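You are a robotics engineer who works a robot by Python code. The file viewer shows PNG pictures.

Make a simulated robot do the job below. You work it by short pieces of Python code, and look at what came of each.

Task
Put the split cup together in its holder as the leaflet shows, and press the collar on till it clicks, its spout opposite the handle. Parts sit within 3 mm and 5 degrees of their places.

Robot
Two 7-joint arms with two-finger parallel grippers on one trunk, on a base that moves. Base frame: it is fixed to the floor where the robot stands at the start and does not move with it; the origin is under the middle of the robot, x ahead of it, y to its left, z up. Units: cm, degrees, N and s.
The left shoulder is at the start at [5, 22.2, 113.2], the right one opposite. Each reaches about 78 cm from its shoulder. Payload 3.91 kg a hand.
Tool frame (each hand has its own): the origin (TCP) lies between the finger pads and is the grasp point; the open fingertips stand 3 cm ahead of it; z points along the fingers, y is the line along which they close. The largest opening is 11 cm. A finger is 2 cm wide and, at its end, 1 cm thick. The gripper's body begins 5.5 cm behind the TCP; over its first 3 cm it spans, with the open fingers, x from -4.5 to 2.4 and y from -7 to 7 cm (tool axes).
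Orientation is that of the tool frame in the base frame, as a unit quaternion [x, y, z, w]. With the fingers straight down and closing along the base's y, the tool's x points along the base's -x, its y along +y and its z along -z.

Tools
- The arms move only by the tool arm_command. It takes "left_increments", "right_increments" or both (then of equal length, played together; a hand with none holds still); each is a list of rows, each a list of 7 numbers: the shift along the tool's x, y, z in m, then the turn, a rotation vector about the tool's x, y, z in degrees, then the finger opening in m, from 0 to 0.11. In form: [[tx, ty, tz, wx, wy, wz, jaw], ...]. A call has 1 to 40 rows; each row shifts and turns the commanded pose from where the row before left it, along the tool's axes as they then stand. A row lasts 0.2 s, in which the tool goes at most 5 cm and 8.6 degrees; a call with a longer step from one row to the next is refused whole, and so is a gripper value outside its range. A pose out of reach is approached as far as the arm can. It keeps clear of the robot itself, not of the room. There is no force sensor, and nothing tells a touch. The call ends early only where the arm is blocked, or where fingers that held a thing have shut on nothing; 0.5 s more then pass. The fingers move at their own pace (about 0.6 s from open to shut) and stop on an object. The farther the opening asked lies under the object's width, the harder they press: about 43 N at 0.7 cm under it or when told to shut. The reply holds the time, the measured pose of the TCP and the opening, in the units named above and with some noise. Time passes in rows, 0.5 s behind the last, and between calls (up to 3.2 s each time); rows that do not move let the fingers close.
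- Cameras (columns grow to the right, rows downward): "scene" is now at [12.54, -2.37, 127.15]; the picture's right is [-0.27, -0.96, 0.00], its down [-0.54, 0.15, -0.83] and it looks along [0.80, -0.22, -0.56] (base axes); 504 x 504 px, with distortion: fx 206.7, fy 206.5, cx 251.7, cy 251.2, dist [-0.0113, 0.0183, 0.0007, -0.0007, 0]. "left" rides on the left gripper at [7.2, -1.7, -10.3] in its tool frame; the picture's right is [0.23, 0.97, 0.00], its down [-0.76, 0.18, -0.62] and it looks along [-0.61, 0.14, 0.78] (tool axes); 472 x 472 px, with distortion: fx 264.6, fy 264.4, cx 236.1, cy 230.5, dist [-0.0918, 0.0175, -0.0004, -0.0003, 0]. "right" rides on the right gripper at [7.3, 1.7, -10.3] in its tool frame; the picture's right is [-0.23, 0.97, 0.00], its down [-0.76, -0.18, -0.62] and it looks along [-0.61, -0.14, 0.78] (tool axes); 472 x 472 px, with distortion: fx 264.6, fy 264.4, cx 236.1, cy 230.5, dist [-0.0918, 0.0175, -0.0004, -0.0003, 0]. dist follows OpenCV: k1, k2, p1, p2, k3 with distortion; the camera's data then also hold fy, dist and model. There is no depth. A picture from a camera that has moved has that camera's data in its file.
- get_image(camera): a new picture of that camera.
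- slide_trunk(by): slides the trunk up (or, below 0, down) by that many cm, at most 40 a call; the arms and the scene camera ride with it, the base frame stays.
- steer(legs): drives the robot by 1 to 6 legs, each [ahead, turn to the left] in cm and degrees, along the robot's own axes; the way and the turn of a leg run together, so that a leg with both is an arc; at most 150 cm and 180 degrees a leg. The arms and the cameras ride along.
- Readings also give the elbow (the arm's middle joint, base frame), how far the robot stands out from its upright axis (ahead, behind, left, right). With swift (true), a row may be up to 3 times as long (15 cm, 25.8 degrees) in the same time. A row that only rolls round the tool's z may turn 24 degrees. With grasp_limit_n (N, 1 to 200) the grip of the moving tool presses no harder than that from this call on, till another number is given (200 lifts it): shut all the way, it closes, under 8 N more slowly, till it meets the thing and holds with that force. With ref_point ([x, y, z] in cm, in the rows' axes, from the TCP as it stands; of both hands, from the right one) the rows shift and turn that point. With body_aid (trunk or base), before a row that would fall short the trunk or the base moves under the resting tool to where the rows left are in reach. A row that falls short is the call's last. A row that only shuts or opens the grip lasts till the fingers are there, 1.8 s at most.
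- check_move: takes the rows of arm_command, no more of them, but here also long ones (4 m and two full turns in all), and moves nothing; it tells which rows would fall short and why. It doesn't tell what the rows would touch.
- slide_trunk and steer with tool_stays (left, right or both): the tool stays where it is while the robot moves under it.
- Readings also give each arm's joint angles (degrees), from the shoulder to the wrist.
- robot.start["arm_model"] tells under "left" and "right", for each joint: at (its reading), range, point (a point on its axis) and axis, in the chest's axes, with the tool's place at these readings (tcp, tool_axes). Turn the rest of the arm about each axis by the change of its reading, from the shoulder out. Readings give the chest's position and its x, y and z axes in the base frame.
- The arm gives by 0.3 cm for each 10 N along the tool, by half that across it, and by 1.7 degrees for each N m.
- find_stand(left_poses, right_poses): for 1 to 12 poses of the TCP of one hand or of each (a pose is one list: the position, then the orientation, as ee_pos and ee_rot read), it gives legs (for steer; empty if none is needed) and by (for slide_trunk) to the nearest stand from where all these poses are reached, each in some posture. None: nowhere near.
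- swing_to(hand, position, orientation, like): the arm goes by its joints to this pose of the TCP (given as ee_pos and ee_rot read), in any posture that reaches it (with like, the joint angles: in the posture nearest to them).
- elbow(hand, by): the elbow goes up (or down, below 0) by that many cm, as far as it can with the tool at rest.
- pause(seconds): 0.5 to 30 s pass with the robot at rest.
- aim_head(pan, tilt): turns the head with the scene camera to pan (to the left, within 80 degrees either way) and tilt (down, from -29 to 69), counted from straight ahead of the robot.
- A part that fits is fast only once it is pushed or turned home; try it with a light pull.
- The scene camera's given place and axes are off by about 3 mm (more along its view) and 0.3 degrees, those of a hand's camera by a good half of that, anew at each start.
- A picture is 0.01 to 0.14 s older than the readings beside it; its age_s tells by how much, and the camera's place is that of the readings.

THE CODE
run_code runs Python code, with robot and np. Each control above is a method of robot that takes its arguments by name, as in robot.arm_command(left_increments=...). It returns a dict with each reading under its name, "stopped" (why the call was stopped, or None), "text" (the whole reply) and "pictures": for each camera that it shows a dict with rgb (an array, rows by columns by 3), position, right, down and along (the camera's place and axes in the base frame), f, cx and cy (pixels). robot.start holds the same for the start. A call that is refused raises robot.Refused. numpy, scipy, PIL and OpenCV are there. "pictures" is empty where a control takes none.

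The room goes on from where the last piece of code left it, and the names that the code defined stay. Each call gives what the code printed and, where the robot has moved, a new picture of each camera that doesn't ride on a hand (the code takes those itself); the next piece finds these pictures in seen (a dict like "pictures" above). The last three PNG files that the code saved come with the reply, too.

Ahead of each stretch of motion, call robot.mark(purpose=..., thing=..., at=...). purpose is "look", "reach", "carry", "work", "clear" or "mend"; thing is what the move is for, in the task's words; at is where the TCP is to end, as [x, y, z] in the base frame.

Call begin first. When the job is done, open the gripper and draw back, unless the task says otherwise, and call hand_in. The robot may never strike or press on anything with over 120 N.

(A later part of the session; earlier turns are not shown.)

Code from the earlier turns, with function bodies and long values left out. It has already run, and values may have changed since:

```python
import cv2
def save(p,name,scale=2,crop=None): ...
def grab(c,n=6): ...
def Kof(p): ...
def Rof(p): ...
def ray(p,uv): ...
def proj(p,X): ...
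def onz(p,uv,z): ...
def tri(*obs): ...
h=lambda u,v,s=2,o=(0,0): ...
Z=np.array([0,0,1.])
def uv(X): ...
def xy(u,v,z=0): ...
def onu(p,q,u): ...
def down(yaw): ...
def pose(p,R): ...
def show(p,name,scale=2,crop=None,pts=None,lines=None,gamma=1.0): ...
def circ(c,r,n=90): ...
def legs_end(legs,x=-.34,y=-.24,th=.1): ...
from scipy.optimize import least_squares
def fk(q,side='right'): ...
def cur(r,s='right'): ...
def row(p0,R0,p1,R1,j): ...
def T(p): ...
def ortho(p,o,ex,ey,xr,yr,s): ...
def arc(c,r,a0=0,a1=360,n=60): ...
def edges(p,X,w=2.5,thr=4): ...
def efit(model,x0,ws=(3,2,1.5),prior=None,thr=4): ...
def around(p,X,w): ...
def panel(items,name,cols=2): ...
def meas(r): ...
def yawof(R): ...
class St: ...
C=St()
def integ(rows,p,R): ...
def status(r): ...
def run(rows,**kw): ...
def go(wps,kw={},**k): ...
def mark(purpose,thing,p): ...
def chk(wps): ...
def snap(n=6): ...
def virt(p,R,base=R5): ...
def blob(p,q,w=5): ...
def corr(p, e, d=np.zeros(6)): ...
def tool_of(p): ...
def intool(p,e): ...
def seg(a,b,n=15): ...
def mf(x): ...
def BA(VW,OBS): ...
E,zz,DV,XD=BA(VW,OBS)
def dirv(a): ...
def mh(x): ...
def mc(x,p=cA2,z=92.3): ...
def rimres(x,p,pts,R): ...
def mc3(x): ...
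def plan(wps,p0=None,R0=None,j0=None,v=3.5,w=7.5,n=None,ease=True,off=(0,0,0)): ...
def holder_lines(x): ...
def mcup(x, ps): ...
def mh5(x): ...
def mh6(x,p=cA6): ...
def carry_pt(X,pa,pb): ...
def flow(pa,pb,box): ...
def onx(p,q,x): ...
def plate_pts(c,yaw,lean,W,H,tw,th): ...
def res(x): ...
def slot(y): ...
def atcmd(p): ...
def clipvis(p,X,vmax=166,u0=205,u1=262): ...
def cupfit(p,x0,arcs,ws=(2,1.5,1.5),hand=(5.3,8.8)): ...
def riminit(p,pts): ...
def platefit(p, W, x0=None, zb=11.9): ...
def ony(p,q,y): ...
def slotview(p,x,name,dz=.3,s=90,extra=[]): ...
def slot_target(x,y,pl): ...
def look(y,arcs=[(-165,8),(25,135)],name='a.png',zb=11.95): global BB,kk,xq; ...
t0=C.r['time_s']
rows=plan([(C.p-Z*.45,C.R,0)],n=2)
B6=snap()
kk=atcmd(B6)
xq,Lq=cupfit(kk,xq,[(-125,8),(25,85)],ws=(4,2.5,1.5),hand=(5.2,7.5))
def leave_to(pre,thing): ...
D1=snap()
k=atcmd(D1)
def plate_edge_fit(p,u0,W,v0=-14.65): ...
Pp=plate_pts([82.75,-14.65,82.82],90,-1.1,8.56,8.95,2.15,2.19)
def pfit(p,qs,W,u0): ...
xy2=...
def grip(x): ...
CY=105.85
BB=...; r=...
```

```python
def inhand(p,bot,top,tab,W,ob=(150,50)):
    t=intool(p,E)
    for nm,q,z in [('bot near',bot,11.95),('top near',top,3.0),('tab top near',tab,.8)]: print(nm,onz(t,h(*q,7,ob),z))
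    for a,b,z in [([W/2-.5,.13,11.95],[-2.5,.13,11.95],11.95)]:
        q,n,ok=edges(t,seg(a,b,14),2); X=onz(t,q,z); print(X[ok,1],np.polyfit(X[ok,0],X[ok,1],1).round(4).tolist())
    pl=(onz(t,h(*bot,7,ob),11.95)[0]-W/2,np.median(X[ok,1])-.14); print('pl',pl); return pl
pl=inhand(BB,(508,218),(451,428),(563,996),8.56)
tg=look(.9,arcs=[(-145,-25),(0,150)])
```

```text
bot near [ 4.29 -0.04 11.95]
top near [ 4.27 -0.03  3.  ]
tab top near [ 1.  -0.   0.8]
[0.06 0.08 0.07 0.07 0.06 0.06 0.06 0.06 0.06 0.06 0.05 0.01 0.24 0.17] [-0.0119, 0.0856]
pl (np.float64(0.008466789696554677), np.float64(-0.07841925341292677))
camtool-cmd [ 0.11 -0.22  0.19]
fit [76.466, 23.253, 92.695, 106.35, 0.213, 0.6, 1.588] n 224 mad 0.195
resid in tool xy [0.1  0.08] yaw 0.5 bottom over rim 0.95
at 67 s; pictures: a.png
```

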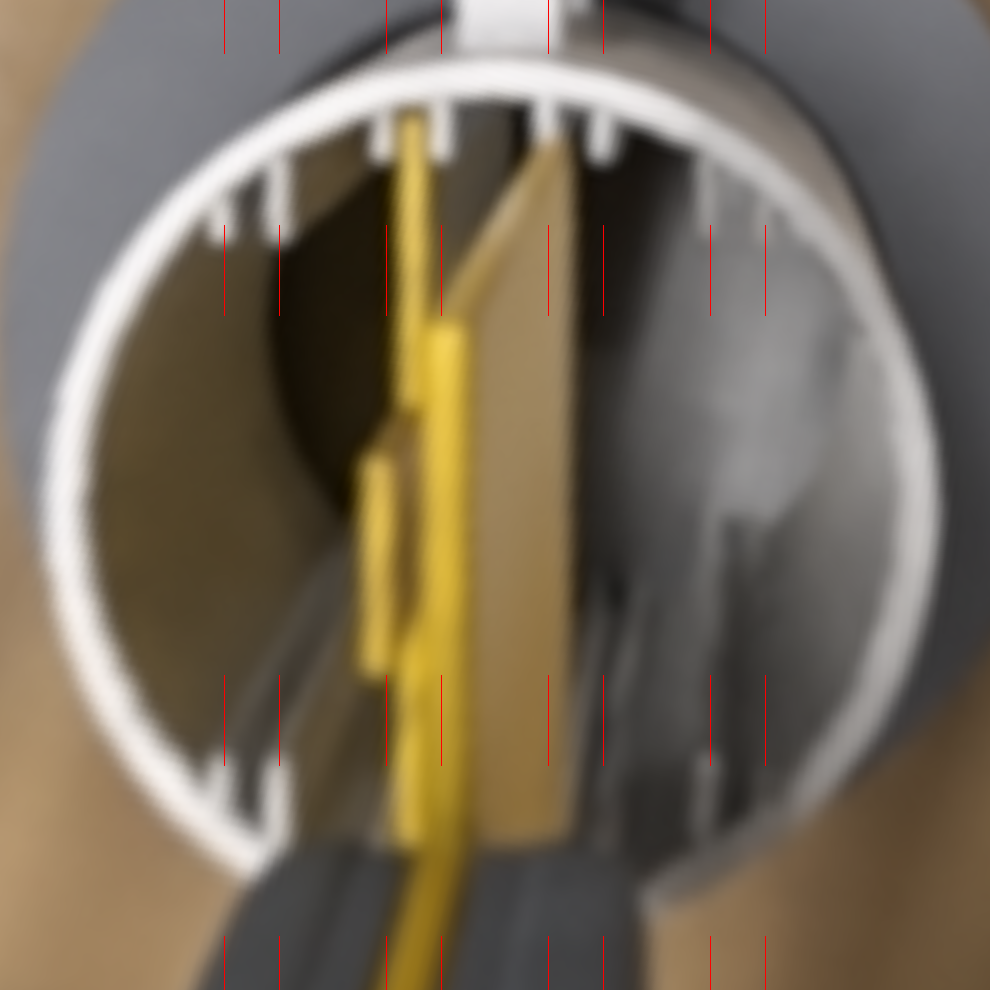

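```python
pl=(0.01,-0.06)
tg=slot_target(xq,.9,pl)
r=go([(tg+Z*104.85,106.25,0)],n=3)
tg=look(.9,arcs=[(-145,-25),(0,150)])
```

```text
t 68.0 tcp [ 77.17  23.47 104.93] err [-0.21 -0.04  0.08] yaw 106.15 roterr [ 0.1  -0.06 -0.1 ] gap 0.25 
 q [93.6, 58.6, -69.3, 49.7, -104.5, 109.0, -40.0] elbow [ 64.47  -0.99 114.85] chest [ 14.04 -11.77 113.15] stopped None {"right joints allow a turn about the tool's z of": [210.0, -130.0]}
camtool-cmd [ 0.06 -0.24  0.17]
fit [76.513, 23.314, 92.716, 106.213, 0.216, 0.598, 1.587] n 225 mad 0.2
resid in tool xy [0.04 0.06] yaw -0.04 bottom over rim 0.18
at 68 s; pictures: scene, a.png
```

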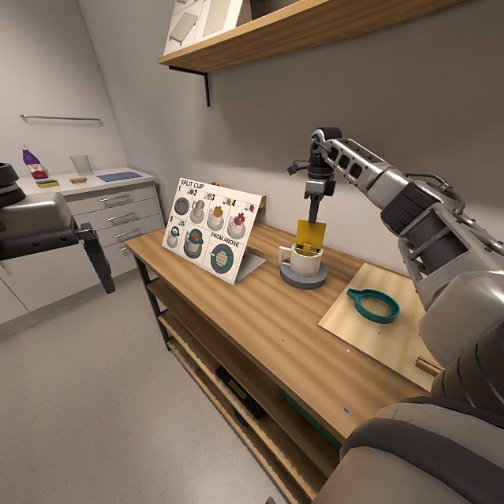

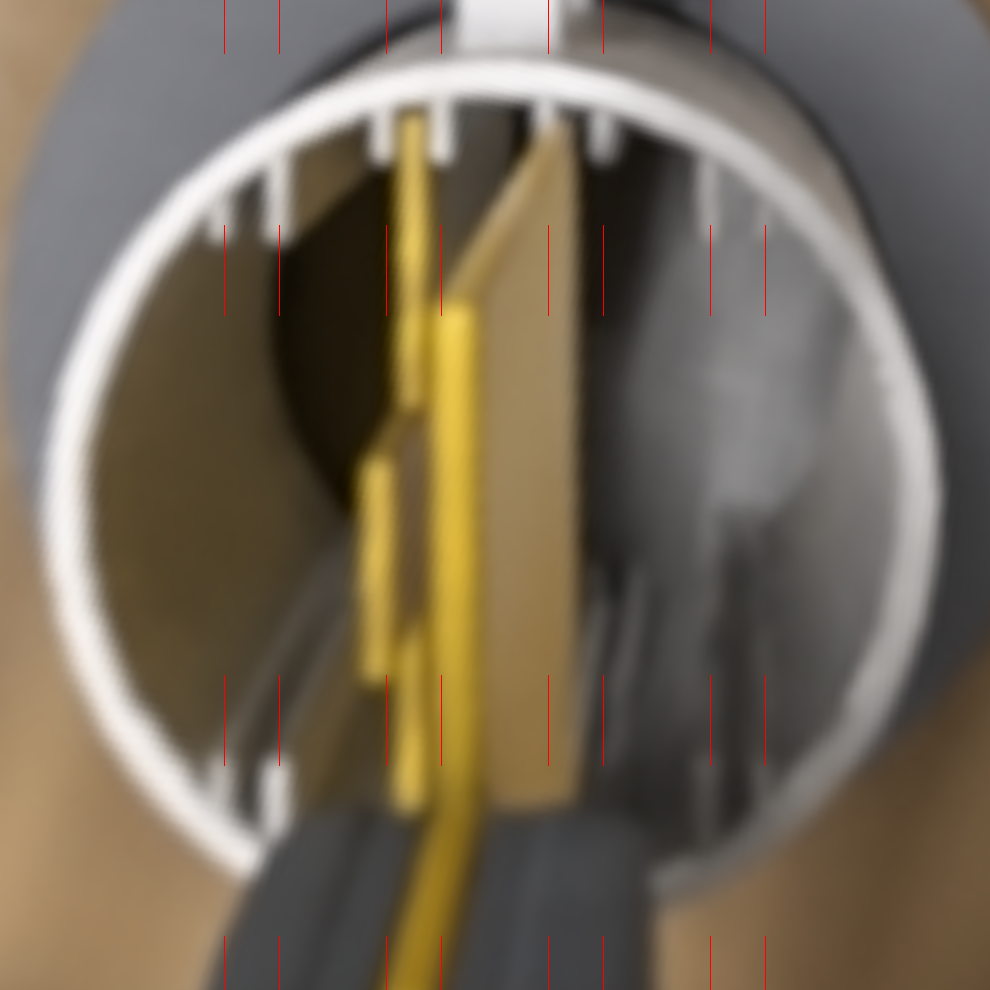

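```python
def tabshift(pa,pb):
    g=lambda p:(lambda a:a[...,0]-(a[...,1]+a[...,2])/2)(np.asarray(p['rgb'],np.float32))
    a=g(pa)[178:205,222:240]; b=g(pb)[172:211,218:244]
    m=cv2.matchTemplate(b,a,cv2.TM_CCOEFF_NORMED); i,j=np.unravel_index(m.argmax(),m.shape); return j-4,i-6,float(m.max())
def enter(y,arcs):
    global tg
    Bp=BB
    go([(tg+Z*(C.p[2]-.3),C.R,0,.3),(tg+Z*(C.p[2]-1.2),C.R,0,.45)],ease=False)
    tg=look(y,arcs=arcs); ts=tabshift(Bp,BB); print('tab shift',ts)
    panel([dict(p=p,scale=7,crop=(200,70,265,210)) for p in (Bp,BB)],'b.png')
    rs=(C.R.T@(tg+Z*C.p[2]-C.p))[:2]
    return C.p[2]-11.95-xq[2]<-.8 and abs(rs[1])<.12 and abs(rs[0])<.2 and abs(ts[1])<1
def slide(y,arcs):
    global xq,BB
    t=(C.p+tg)/2; t[2]=xq[2]+2.6
    r=go([(t,C.R,0)],v=.8)
    BB=snap(); kk=atcmd(BB)
    xq,Lq=cupfit(kk,xq,arcs,ws=(5,4,2.5,1.5),hand=(5.2,7.5)); print('plate top under rim',xq[2]-(C.p[2]-3)); show(BB,'c.png',4,(90,50,380,260))
ok=enter(.9,[(-145,-25),(0,145)]); print(ok)
if ok: slide(.9,[(-100,-25),(0,115)])
```

```text
t 69.2 tcp [ 77.38  23.61 103.8 ] err [-0.04  0.04  0.15] yaw 105.99 roterr [ 0.06  0.1  -0.26] gap 0.25 
 q [92.0, 58.7, -69.4, 49.6, -104.1, 107.5, -40.0] elbow [ 64.5   -1.03 114.58] chest [ 14.04 -11.77 113.15] stopped None {"right joints allow a turn about the tool's z of": [210.0, -130.0]}
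camtool-cmd [ 0.06 -0.1  -0.01]
fit [76.458, 23.266, 92.736, 106.32, 0.211, 0.598, 1.585] n 224 mad 0.19
resid in tool xy [-0.03 -0.07] yaw 0.07 bottom over rim -1.04
tab shift (np.int64(0), np.int64(0), 0.9994884729385376)
True
t 71.9 tcp [77.28 23.55 95.51] err [-0.11  0.    0.17] yaw 106.15 roterr [ 0.26 -0.01 -0.1 ] gap 0.25 
 q [80.5, 61.5, -69.7, 54.2, -100.7, 96.9, -37.7] elbow [ 64.59  -2.28 111.38] chest [ 14.04 -11.76 113.15] stopped None {"right joints allow a turn about the tool's z of": [210.0, -130.0]}
fit [76.526, 23.281, 92.692, 106.265, 0.209, 0.598, 1.596] n 172 mad 0.149
plate top under rim 0.35619866295701286
at 72 s; pictures: scene, a.png, b.png, c.png
```

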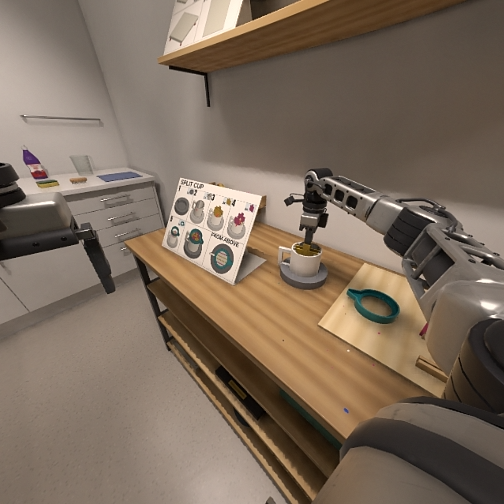

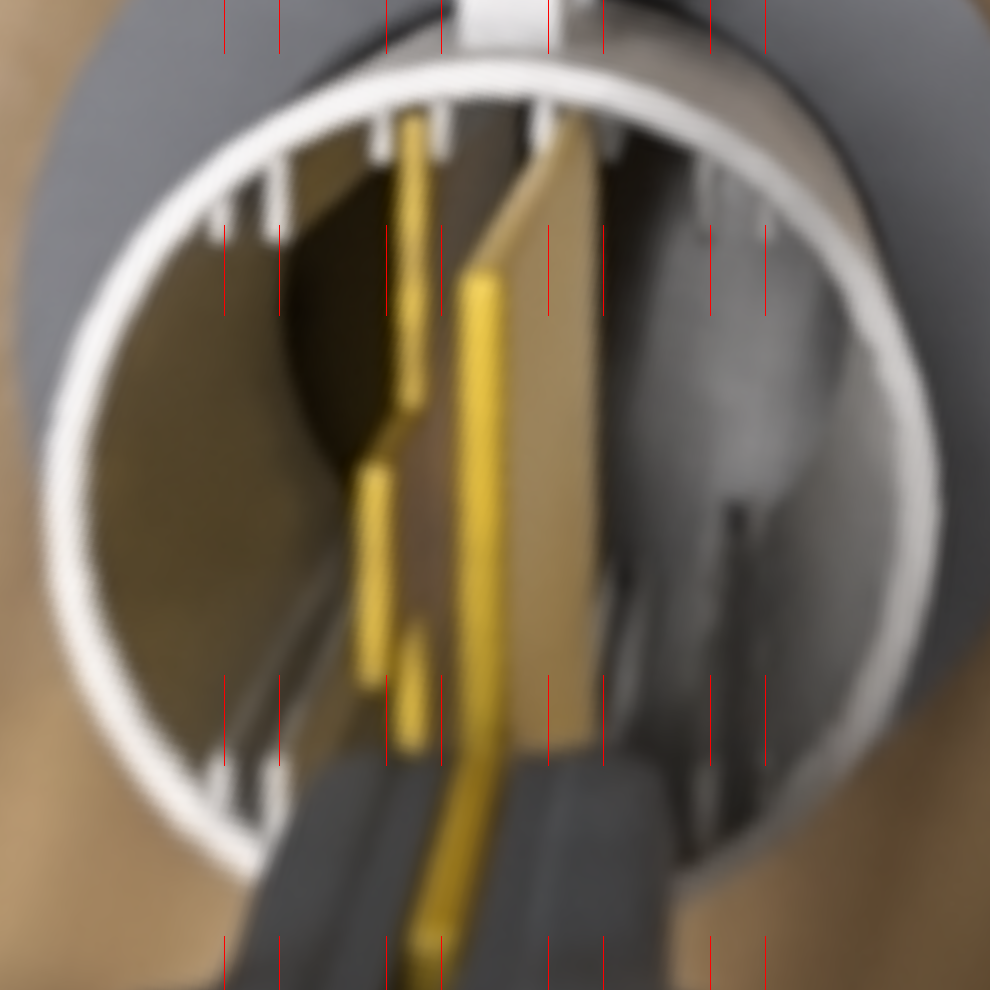

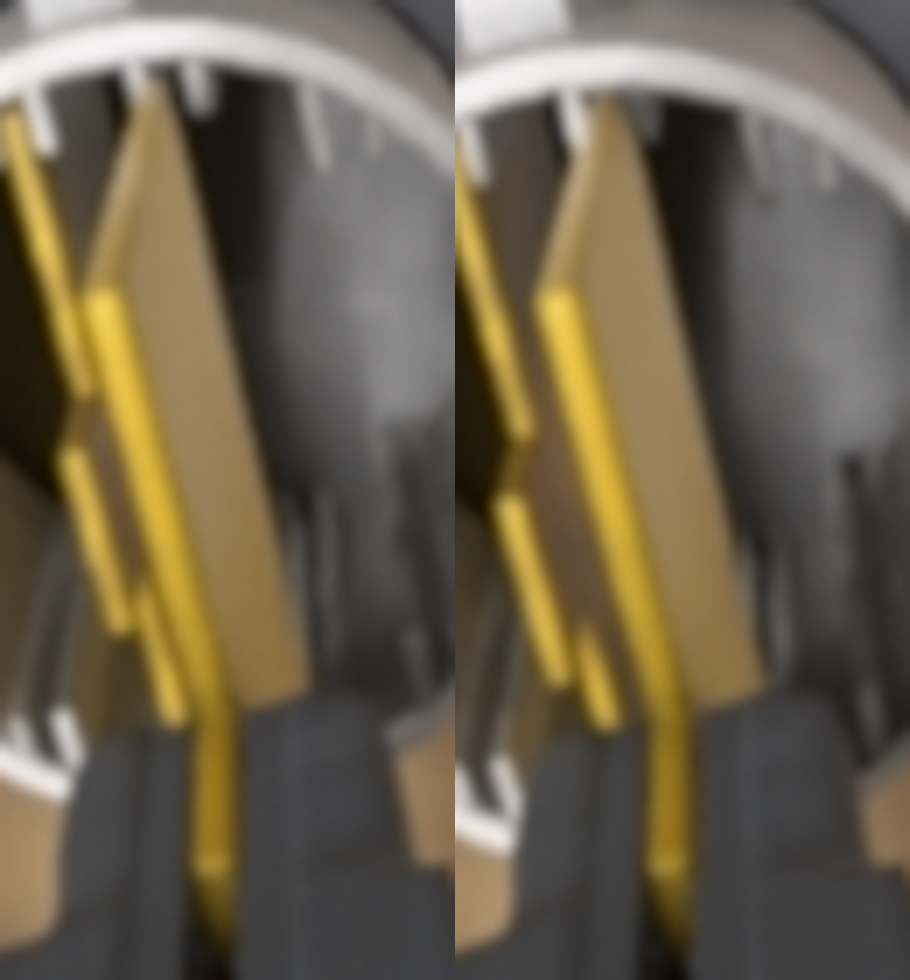

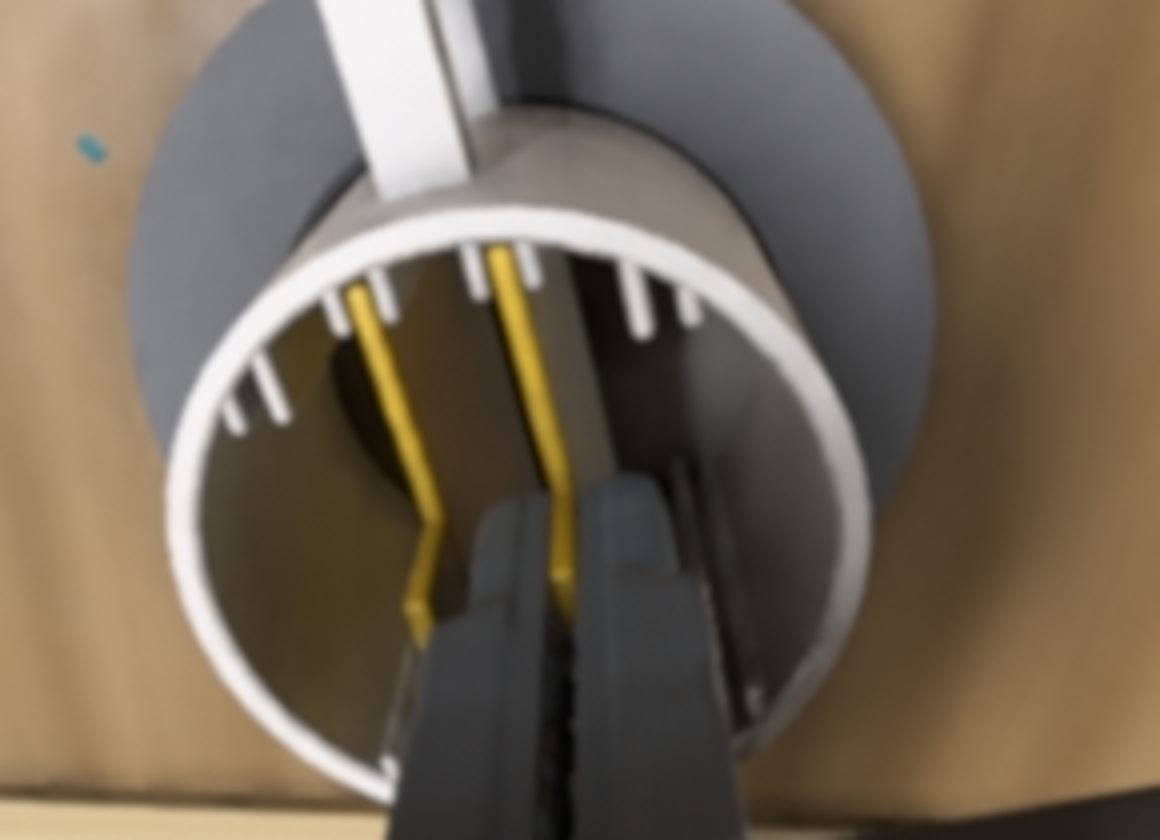

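```python
mark('clear','second yellow divider',C.p+Z*3)
r=run([[0,0,0,0,0,0,0.009]])
if r['right_finger_gap']>.7:
    r=leave_to([73.6,-14.55,98.3],'pink divider')
    D2=snap(); k=atcmd(D2); print(tool_of(D2)[0]-C.p)
    show(k,'a.png',2); show(k,'b.png',6,(180,65,280,220),gamma=.7)
```

```text
t 72.5 tcp [77.28 23.54 95.52] err [-0.11 -0.01  0.18] yaw 105.99 roterr [ 0.26 -0.01 -0.26] gap 0.84 
 q [80.5, 61.5, -69.6, 54.2, -100.7, 96.9, -37.7] elbow [ 64.59  -2.28 111.38] chest [ 14.04 -11.77 113.15] stopped None {"right joints allow a turn about the tool's z of": [210.0, -130.0]}
t 76.4 tcp [ 73.52 -14.59  98.3 ] err [-0.08 -0.04  0.  ] yaw 90.13 roterr [0.05 0.25 0.13] gap 2.96 
 q [82.6, 135.1, -80.8, 109.2, -83.6, 92.2, -38.2] elbow [ 54.2  -36.2  115.96] chest [ 14.04 -11.77 113.14] stopped None {"right joints allow a turn about the tool's z of": [210.0, -130.0]}
[ 0.06 -0.18 -0.02]
at 76 s; pictures: scene, a.png, b.png
```

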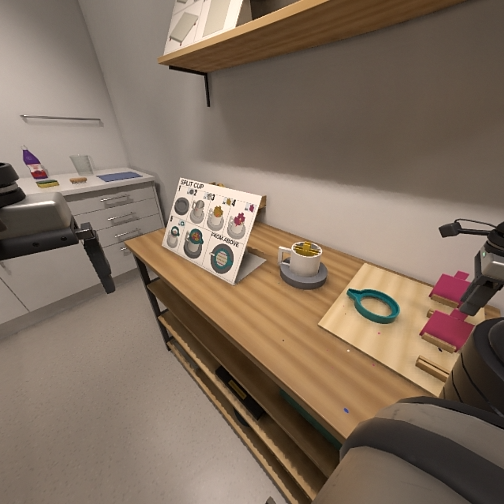

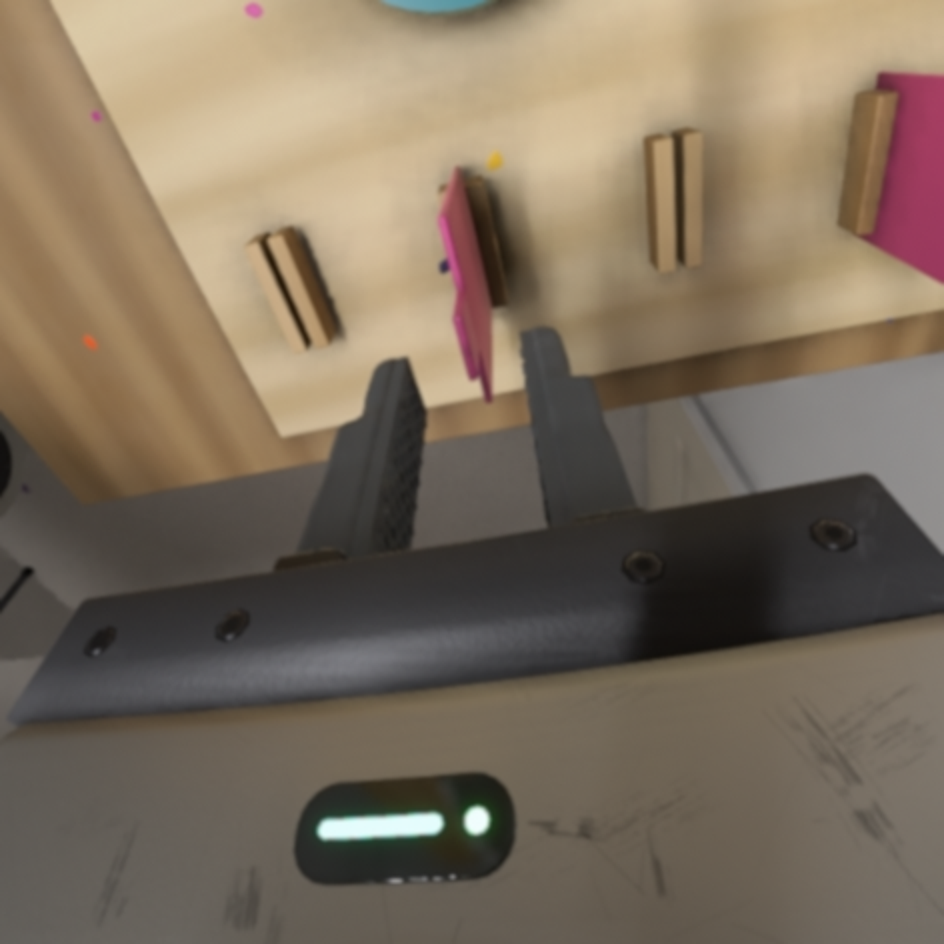

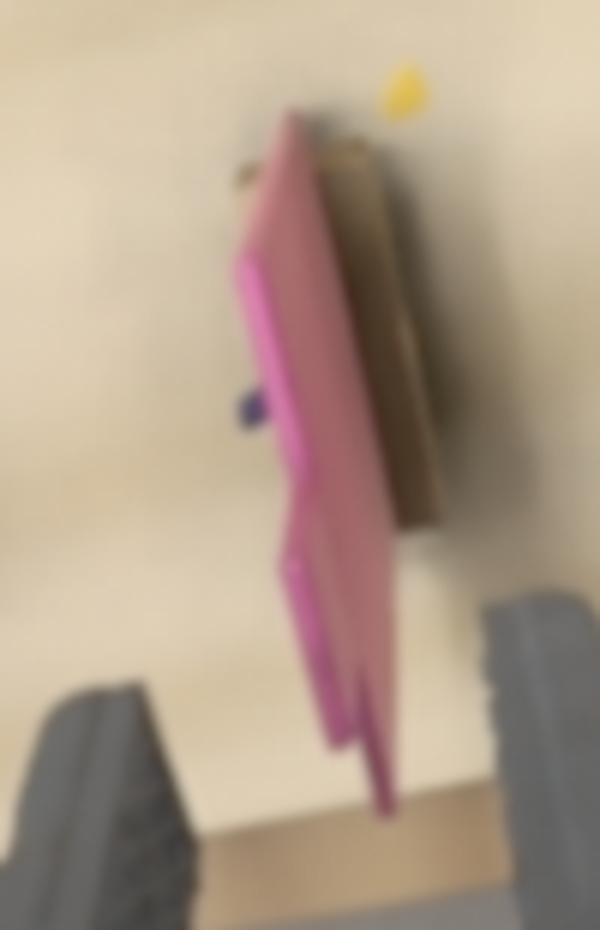

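```python
xp1=pfit(k,{i:h(*q,6,(180,65)) for i,q in {0:(293,110),1:(246,260),2:(301,484),3:(291,562),4:(341,749),6:(386,819)}.items()},6.83,73.7)
r=grip(xp1)
CC=np.array([76.49,23.26,0]); CY=106.15
if .1<r['right_finger_gap']<.4:
    mark('carry','pink divider',slot(-2.7)+Z*95.3)
    r=go([(C.p+Z*3,90,0,1.6),([74.3,1,106.5],96,0),(slot(-2.65)+[.7,-3.5,107.8],CY-1,0),(slot(-2.65)+Z*105.35,CY,0,1.1)],v=3.8)
    xq[:3]=[76.49,23.26,92.75]
    BB=snap(); show(BB,'b.png',7,(190,50,330,200))
```

```text
plate [ 73.74 -14.45  82.69  89.9   -1.52] res 0.65
t 78.6 tcp [ 73.72 -14.44  94.63] err [ 0.01  0.01 -0.01] yaw 90.13 roterr [-0.04  0.32  0.13] gap 0.25 
 q [82.9, 134.5, -87.1, 109.2, -85.8, 86.6, -38.2] elbow [ 54.6  -36.05 115.23] chest [ 14.01 -11.94 112.79] stopped None {"right joints allow a turn about the tool's z of": [210.0, -130.0]}
t 83.8 tcp [ 73.92  22.66 105.44] err [-0.02  0.14  0.09] yaw 106.15 roterr [-0.06 -0.1  -0.  ] gap 0.24 
 q [-41.0, 127.7, 25.4, 62.7, -55.5, 85.0, -36.4] elbow [ 62.01  -3.89 125.91] chest [ 14.02 -11.94 112.78] stopped None {"right joints allow a turn about the tool's z of": [220.0, -140.0]}
at 84 s; pictures: scene, b.png
```

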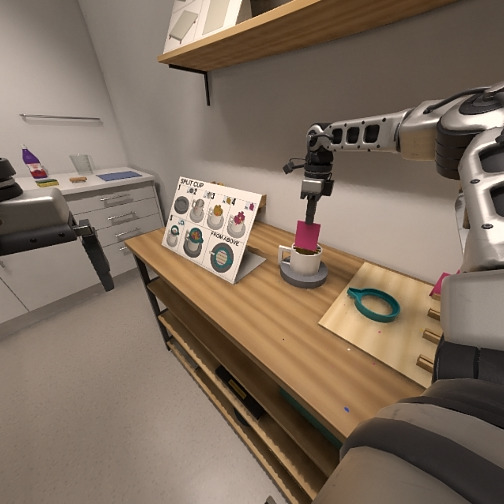

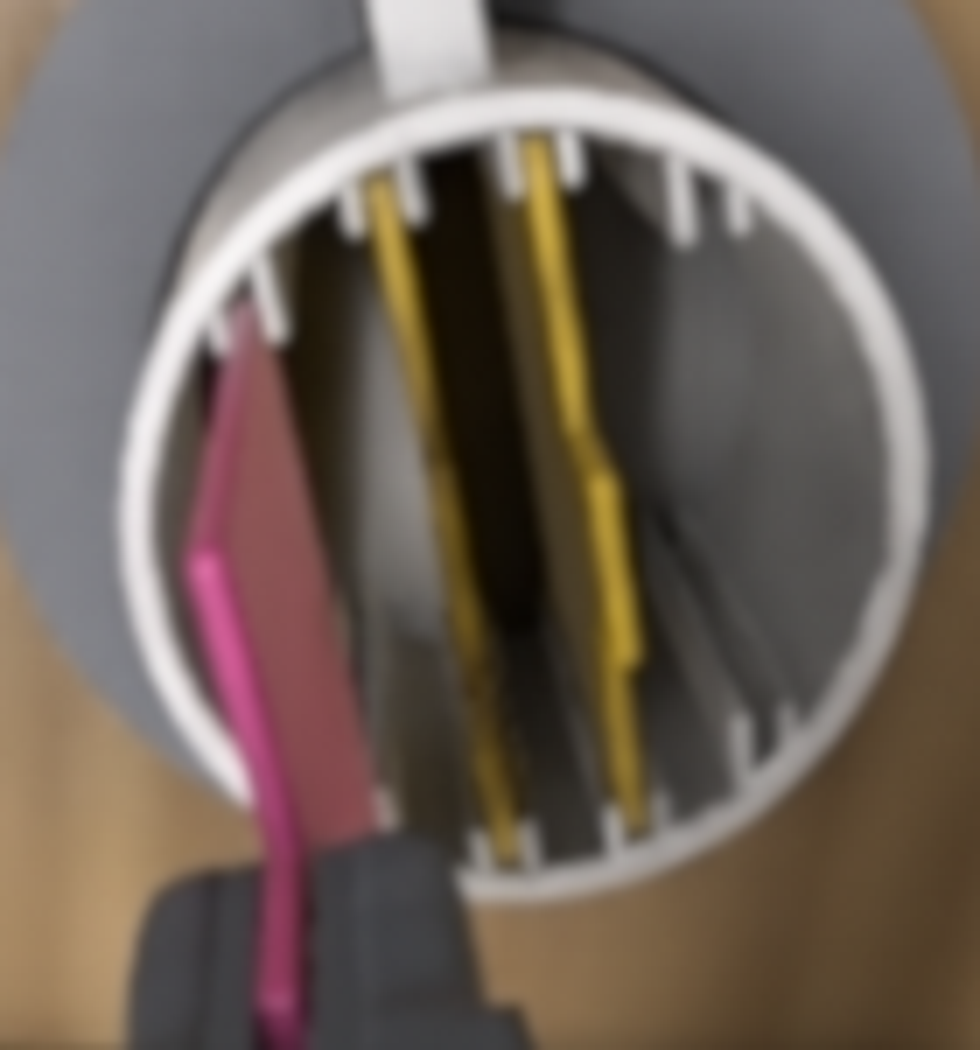

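```python
pl=inhand(BB,(244,298),(202,550),(279,1000),6.83,ob=(190,50))
ARC=[(-180,25),(45,115)]
tg=look(-2.69,arcs=ARC)
```

```text
bot near [ 3.46 -0.08 11.95]
top near [ 3.42 -0.04  3.  ]
tab top near [ 0.98 -0.03  0.8 ]
[0.14 0.13 0.12 0.12 0.11 0.11 0.07 0.23 0.14 0.1  0.06 0.17 0.2 ] [-0.0058, 0.1316]
pl (np.float64(0.04742315454164947), np.float64(-0.018052998243078933))
camtool-cmd [ 0.05 -0.08  0.11]
fit [76.344, 23.152, 92.736, 106.053, 0.215, 0.628, 1.599] n 230 mad 0.104
resid in tool xy [-0.11 -0.21] yaw -0.1 bottom over rim 0.66
at 84 s; pictures: a.png
```

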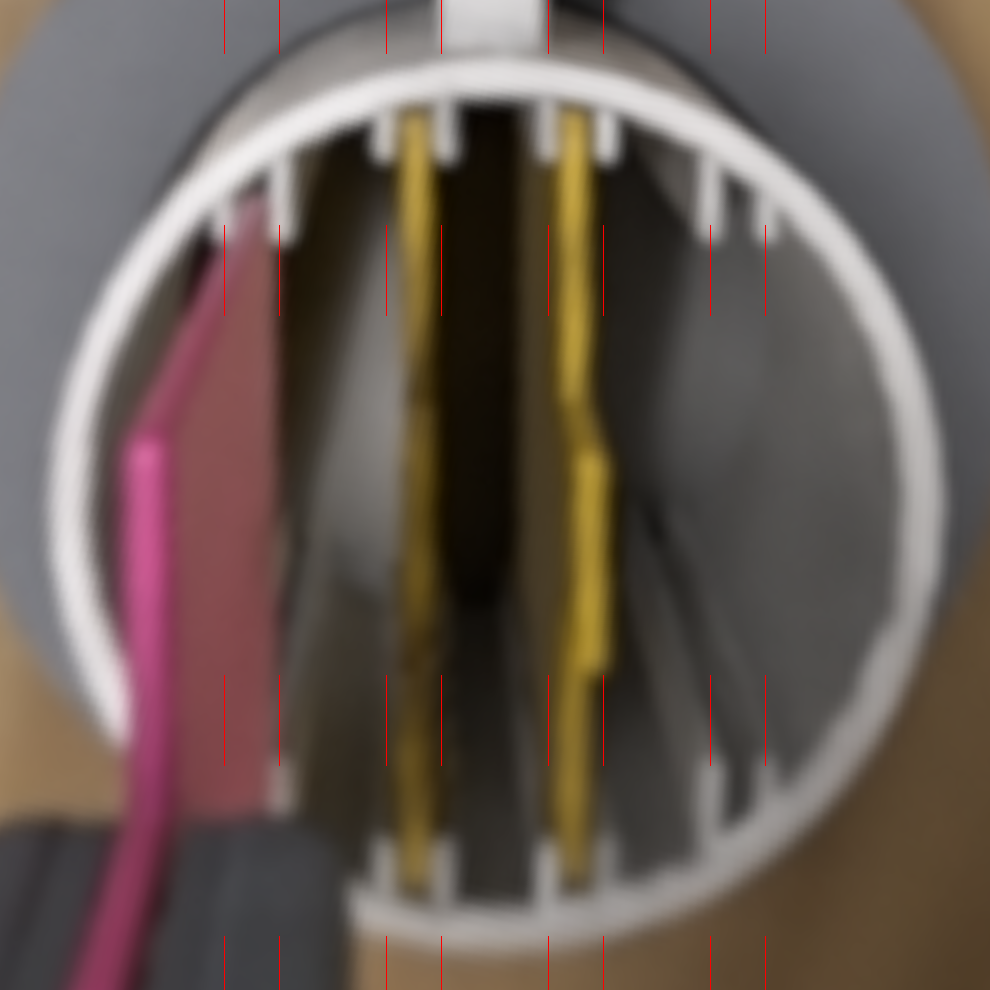

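```python
pl=(0.04,-0.03); Y=-2.66
tg=slot_target(xq,Y,pl)
r=go([(tg+Z*104.9,106.05,0)],n=2)
tg=look(Y,arcs=ARC)
rs=(C.R.T@(tg+Z*C.p[2]-C.p))[:2]
if np.abs(rs).max()<.13:
    ok=enter(Y,ARC); print(ok)
    if ok: slide(Y,[(-130,25),(45,80)])
```

```text
t 84.5 tcp [ 73.84  22.36 104.77] err [ 0.03 -0.02 -0.13] yaw 105.99 roterr [-0.06 -0.1  -0.06] gap 0.24 
 q [-40.8, 127.0, 25.0, 63.9, -55.9, 84.2, -36.1] elbow [ 62.49  -4.12 125.22] chest [ 14.03 -11.94 112.78] stopped None {"right joints allow a turn about the tool's z of": [220.0, -140.0]}
camtool-cmd [ 0.18 -0.02  0.07]
fit [76.2, 23.253, 92.828, 106.022, 0.214, 0.63, 1.6] n 228 mad 0.105
resid in tool xy [ 0.14 -0.11] yaw -0.03 bottom over rim 0.12
at 85 s; pictures: scene, a.png
```

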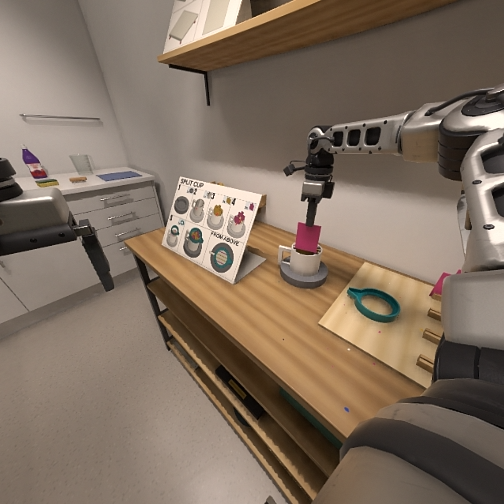

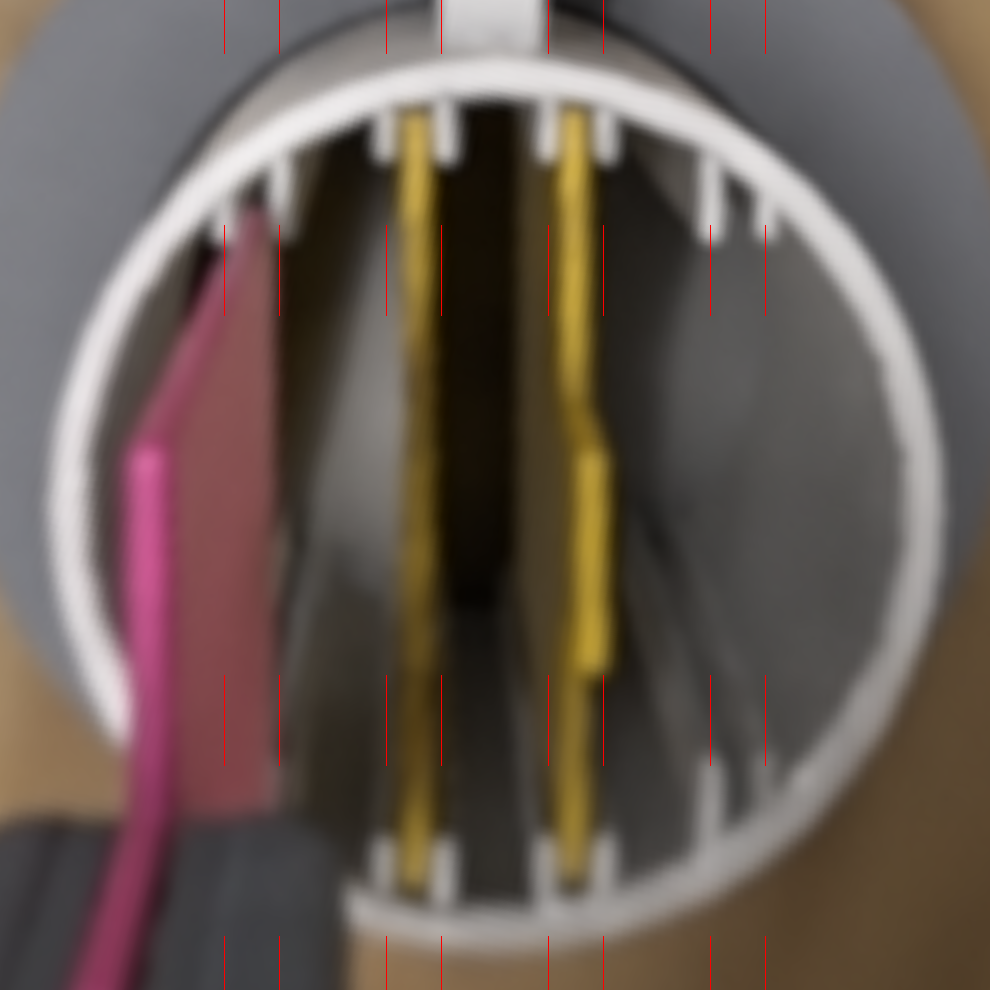

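```python
t2=C.p+.75*(tg+Z*C.p[2]-C.p)
r=go([(t2-Z*.08,C.R,0,.16),(t2-Z*.33,C.R,0,.25)],ease=False)
tg=look(Y,arcs=ARC)
rs=(C.R.T@(tg+Z*C.p[2]-C.p))[:2]
if np.abs(rs).max()<.13:
    tg=(tg+C.p*[1,1,0])/2
    ok=enter(Y,ARC); print(ok)
    if ok: slide(Y,[(-130,25),(45,80)])
```

```text
t 85.2 tcp [ 73.71  22.6  104.63] err [0.01 0.14 0.06] yaw 106.15 roterr [-0.06 -0.1   0.1 ] gap 0.24 
 q [-41.2, 127.2, 25.1, 64.0, -55.8, 83.8, -35.8] elbow [ 62.27  -4.03 125.76] chest [ 14.03 -11.94 112.78] stopped None {"right joints allow a turn about the tool's z of": [220.0, -140.0]}
camtool-cmd [0.11 0.01 0.22]
fit [76.262, 23.157, 92.749, 106.042, 0.211, 0.633, 1.601] n 232 mad 0.11
resid in tool xy [-0.08  0.01] yaw -0.01 bottom over rim -0.13
t 86.4 tcp [ 73.71  22.42 103.26] err [-0.    0.   -0.11] yaw 105.99 roterr [-0.06 -0.1  -0.06] gap 0.24 
 q [-41.9, 126.4, 24.6, 65.2, -56.1, 82.1, -35.5] elbow [ 62.91  -4.09 125.37] chest [ 14.02 -11.94 112.78] stopped None {"right joints allow a turn about the tool's z of": [220.0, -140.0]}
camtool-cmd [ 0.05 -0.06  0.09]
fit [76.222, 23.228, 92.826, 106.123, 0.209, 0.631, 1.601] n 229 mad 0.103
resid in tool xy [ 0.04 -0.02] yaw 0.07 bottom over rim -1.41
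tab shift (np.int64(0), np.int64(0), 0.9996882677078247)
True
t 89.1 tcp [73.74 22.37 95.62] err [ 0.04 -0.07  0.19] yaw 105.99 roterr [-0.06 -0.1  -0.06] gap 0.24 
 q [-49.3, 124.4, 23.3, 69.1, -57.0, 71.3, -34.1] elbow [ 63.36  -3.31 122.95] chest [ 14.03 -11.94 112.78] stopped None {"right joints allow a turn about the tool's z of": [220.0, -140.0]}
fit [76.292, 23.315, 92.608, 106.582, 0.202, 0.659, 1.603] n 168 mad 0.234
plate top under rim 0.18185855394504813
at 89 s; pictures: scene, a.png, b.png, c.png
```

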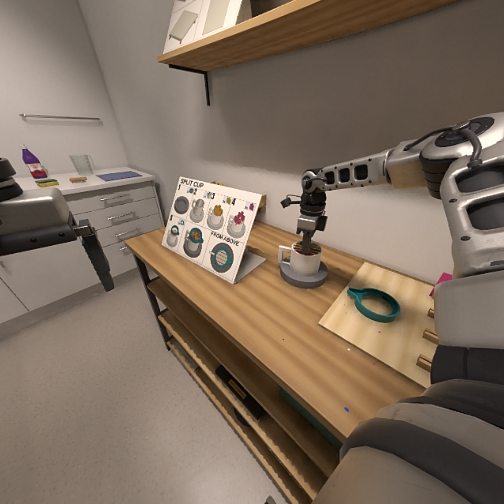

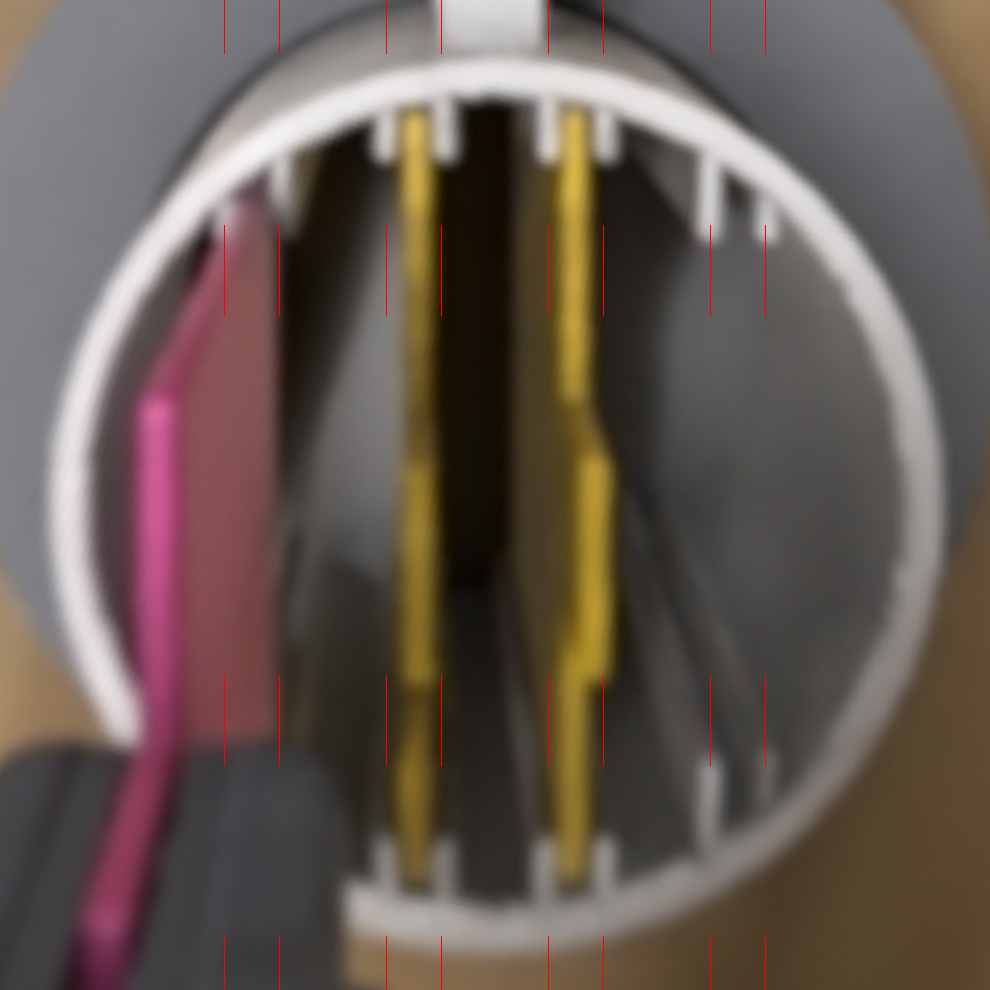

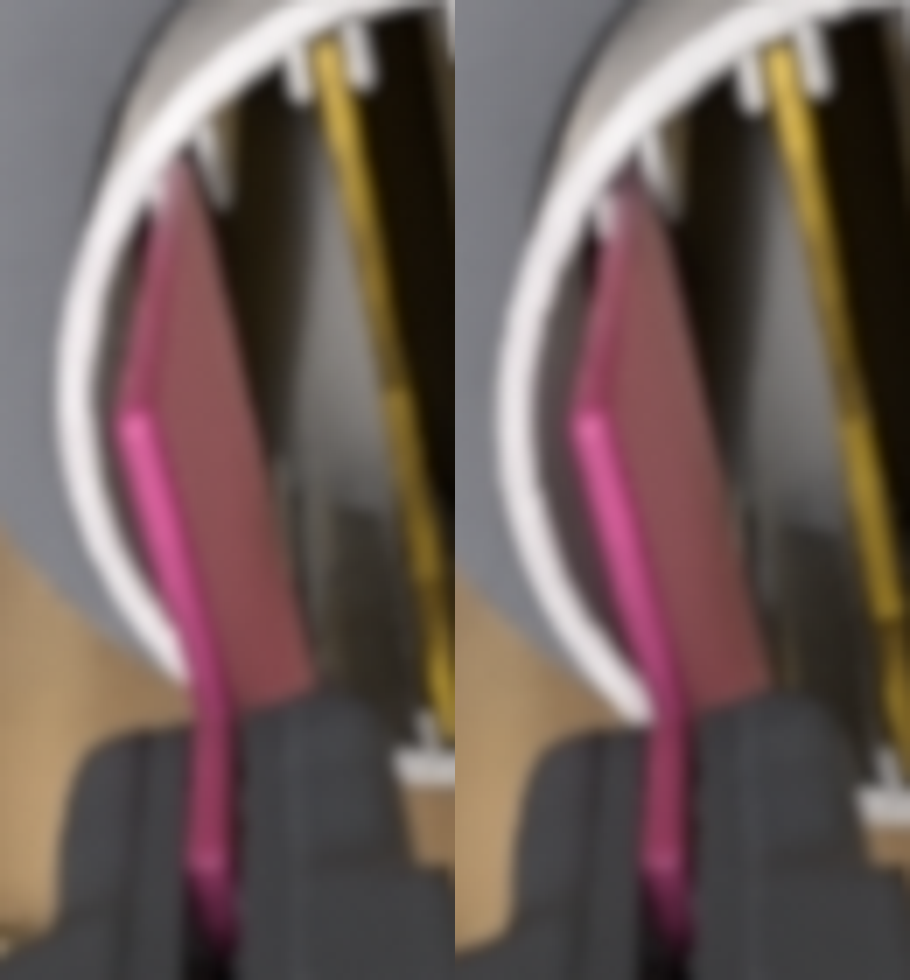

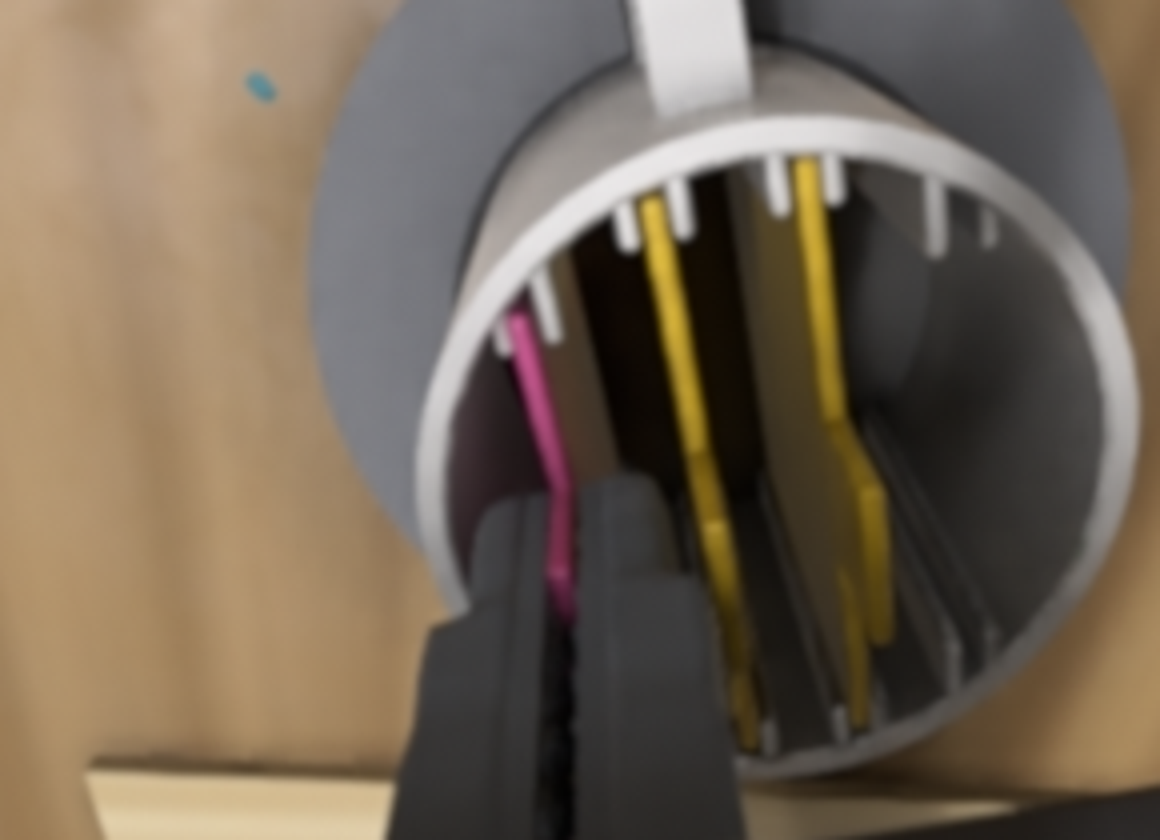

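```python
kd=atcmd(D1); print('table back edge',onz(kd,h(812,371),81.8),onz(kd,h(866,10),81.8))
mark('carry','pink divider',C.p-Z*.2)
r=run(plan([(C.p-Z*.2,C.R,0)],n=1)+[[0,0,0,0,0,0,0.009]])
chk([(C.p+Z*3,C.R),([83,4,101],97),([91.7,-14.5,98.3],90),([91.7,-14.5,94.6],90),([91.7,-14.5,97.6],90),([86,1,106.5],96),(slot(2.7)+[1,-3.5,107.8],105),(slot(2.7)+Z*105,106)])
```

```text
table back edge [100.71 -26.17  81.8 ] [100.71  -8.82  81.8 ]
t 89.8 tcp [73.81 22.46 95.33] err [0.11 0.02 0.1 ] yaw 105.99 roterr [-0.06 -0.1  -0.06] gap 0.9 
 q [-49.8, 124.5, 23.4, 68.7, -56.8, 71.1, -34.4] elbow [ 63.26  -3.2  122.59] chest [ 14.03 -11.94 112.78] stopped None {"right joints allow a turn about the tool's z of": [220.0, -140.0]}
every row is in reach
at 90 s; pictures: scene
```

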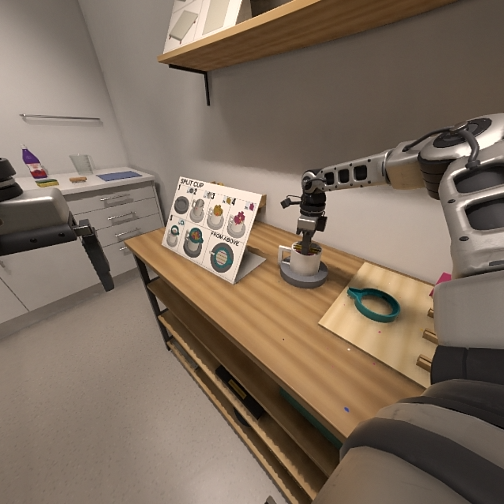

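```python
pre=np.array([91.65,-14.5,98.3])
mark('reach','second pink divider',pre-Z*3.7)
r=go([(C.p+Z*3.8,C.R,C.j,1.3),([84,4,101],97,3),(pre,90,3,3.0)],v=4)
D3=snap(); k=atcmd(D3); print(tool_of(D3)[0]-C.p)
show(k,'a.png',2); show(k,'b.png',6,(180,65,280,220),gamma=.7)
```

```text
t 93.9 tcp [ 91.63 -14.48  98.43] err [-0.02  0.02  0.13] yaw 90.06 roterr [ 0.09 -0.07  0.06] gap 2.97 
 q [35.0, 108.9, -60.8, 47.9, -62.1, 83.2, -71.1] elbow [ 63.86 -22.15 119.88] chest [ 14.02 -11.95 112.78] stopped None {"right joints allow a turn about the tool's z of": [260.0, -100.0]}
[ 0.18 -0.02  0.17]
at 94 s; pictures: scene, a.png, b.png
```

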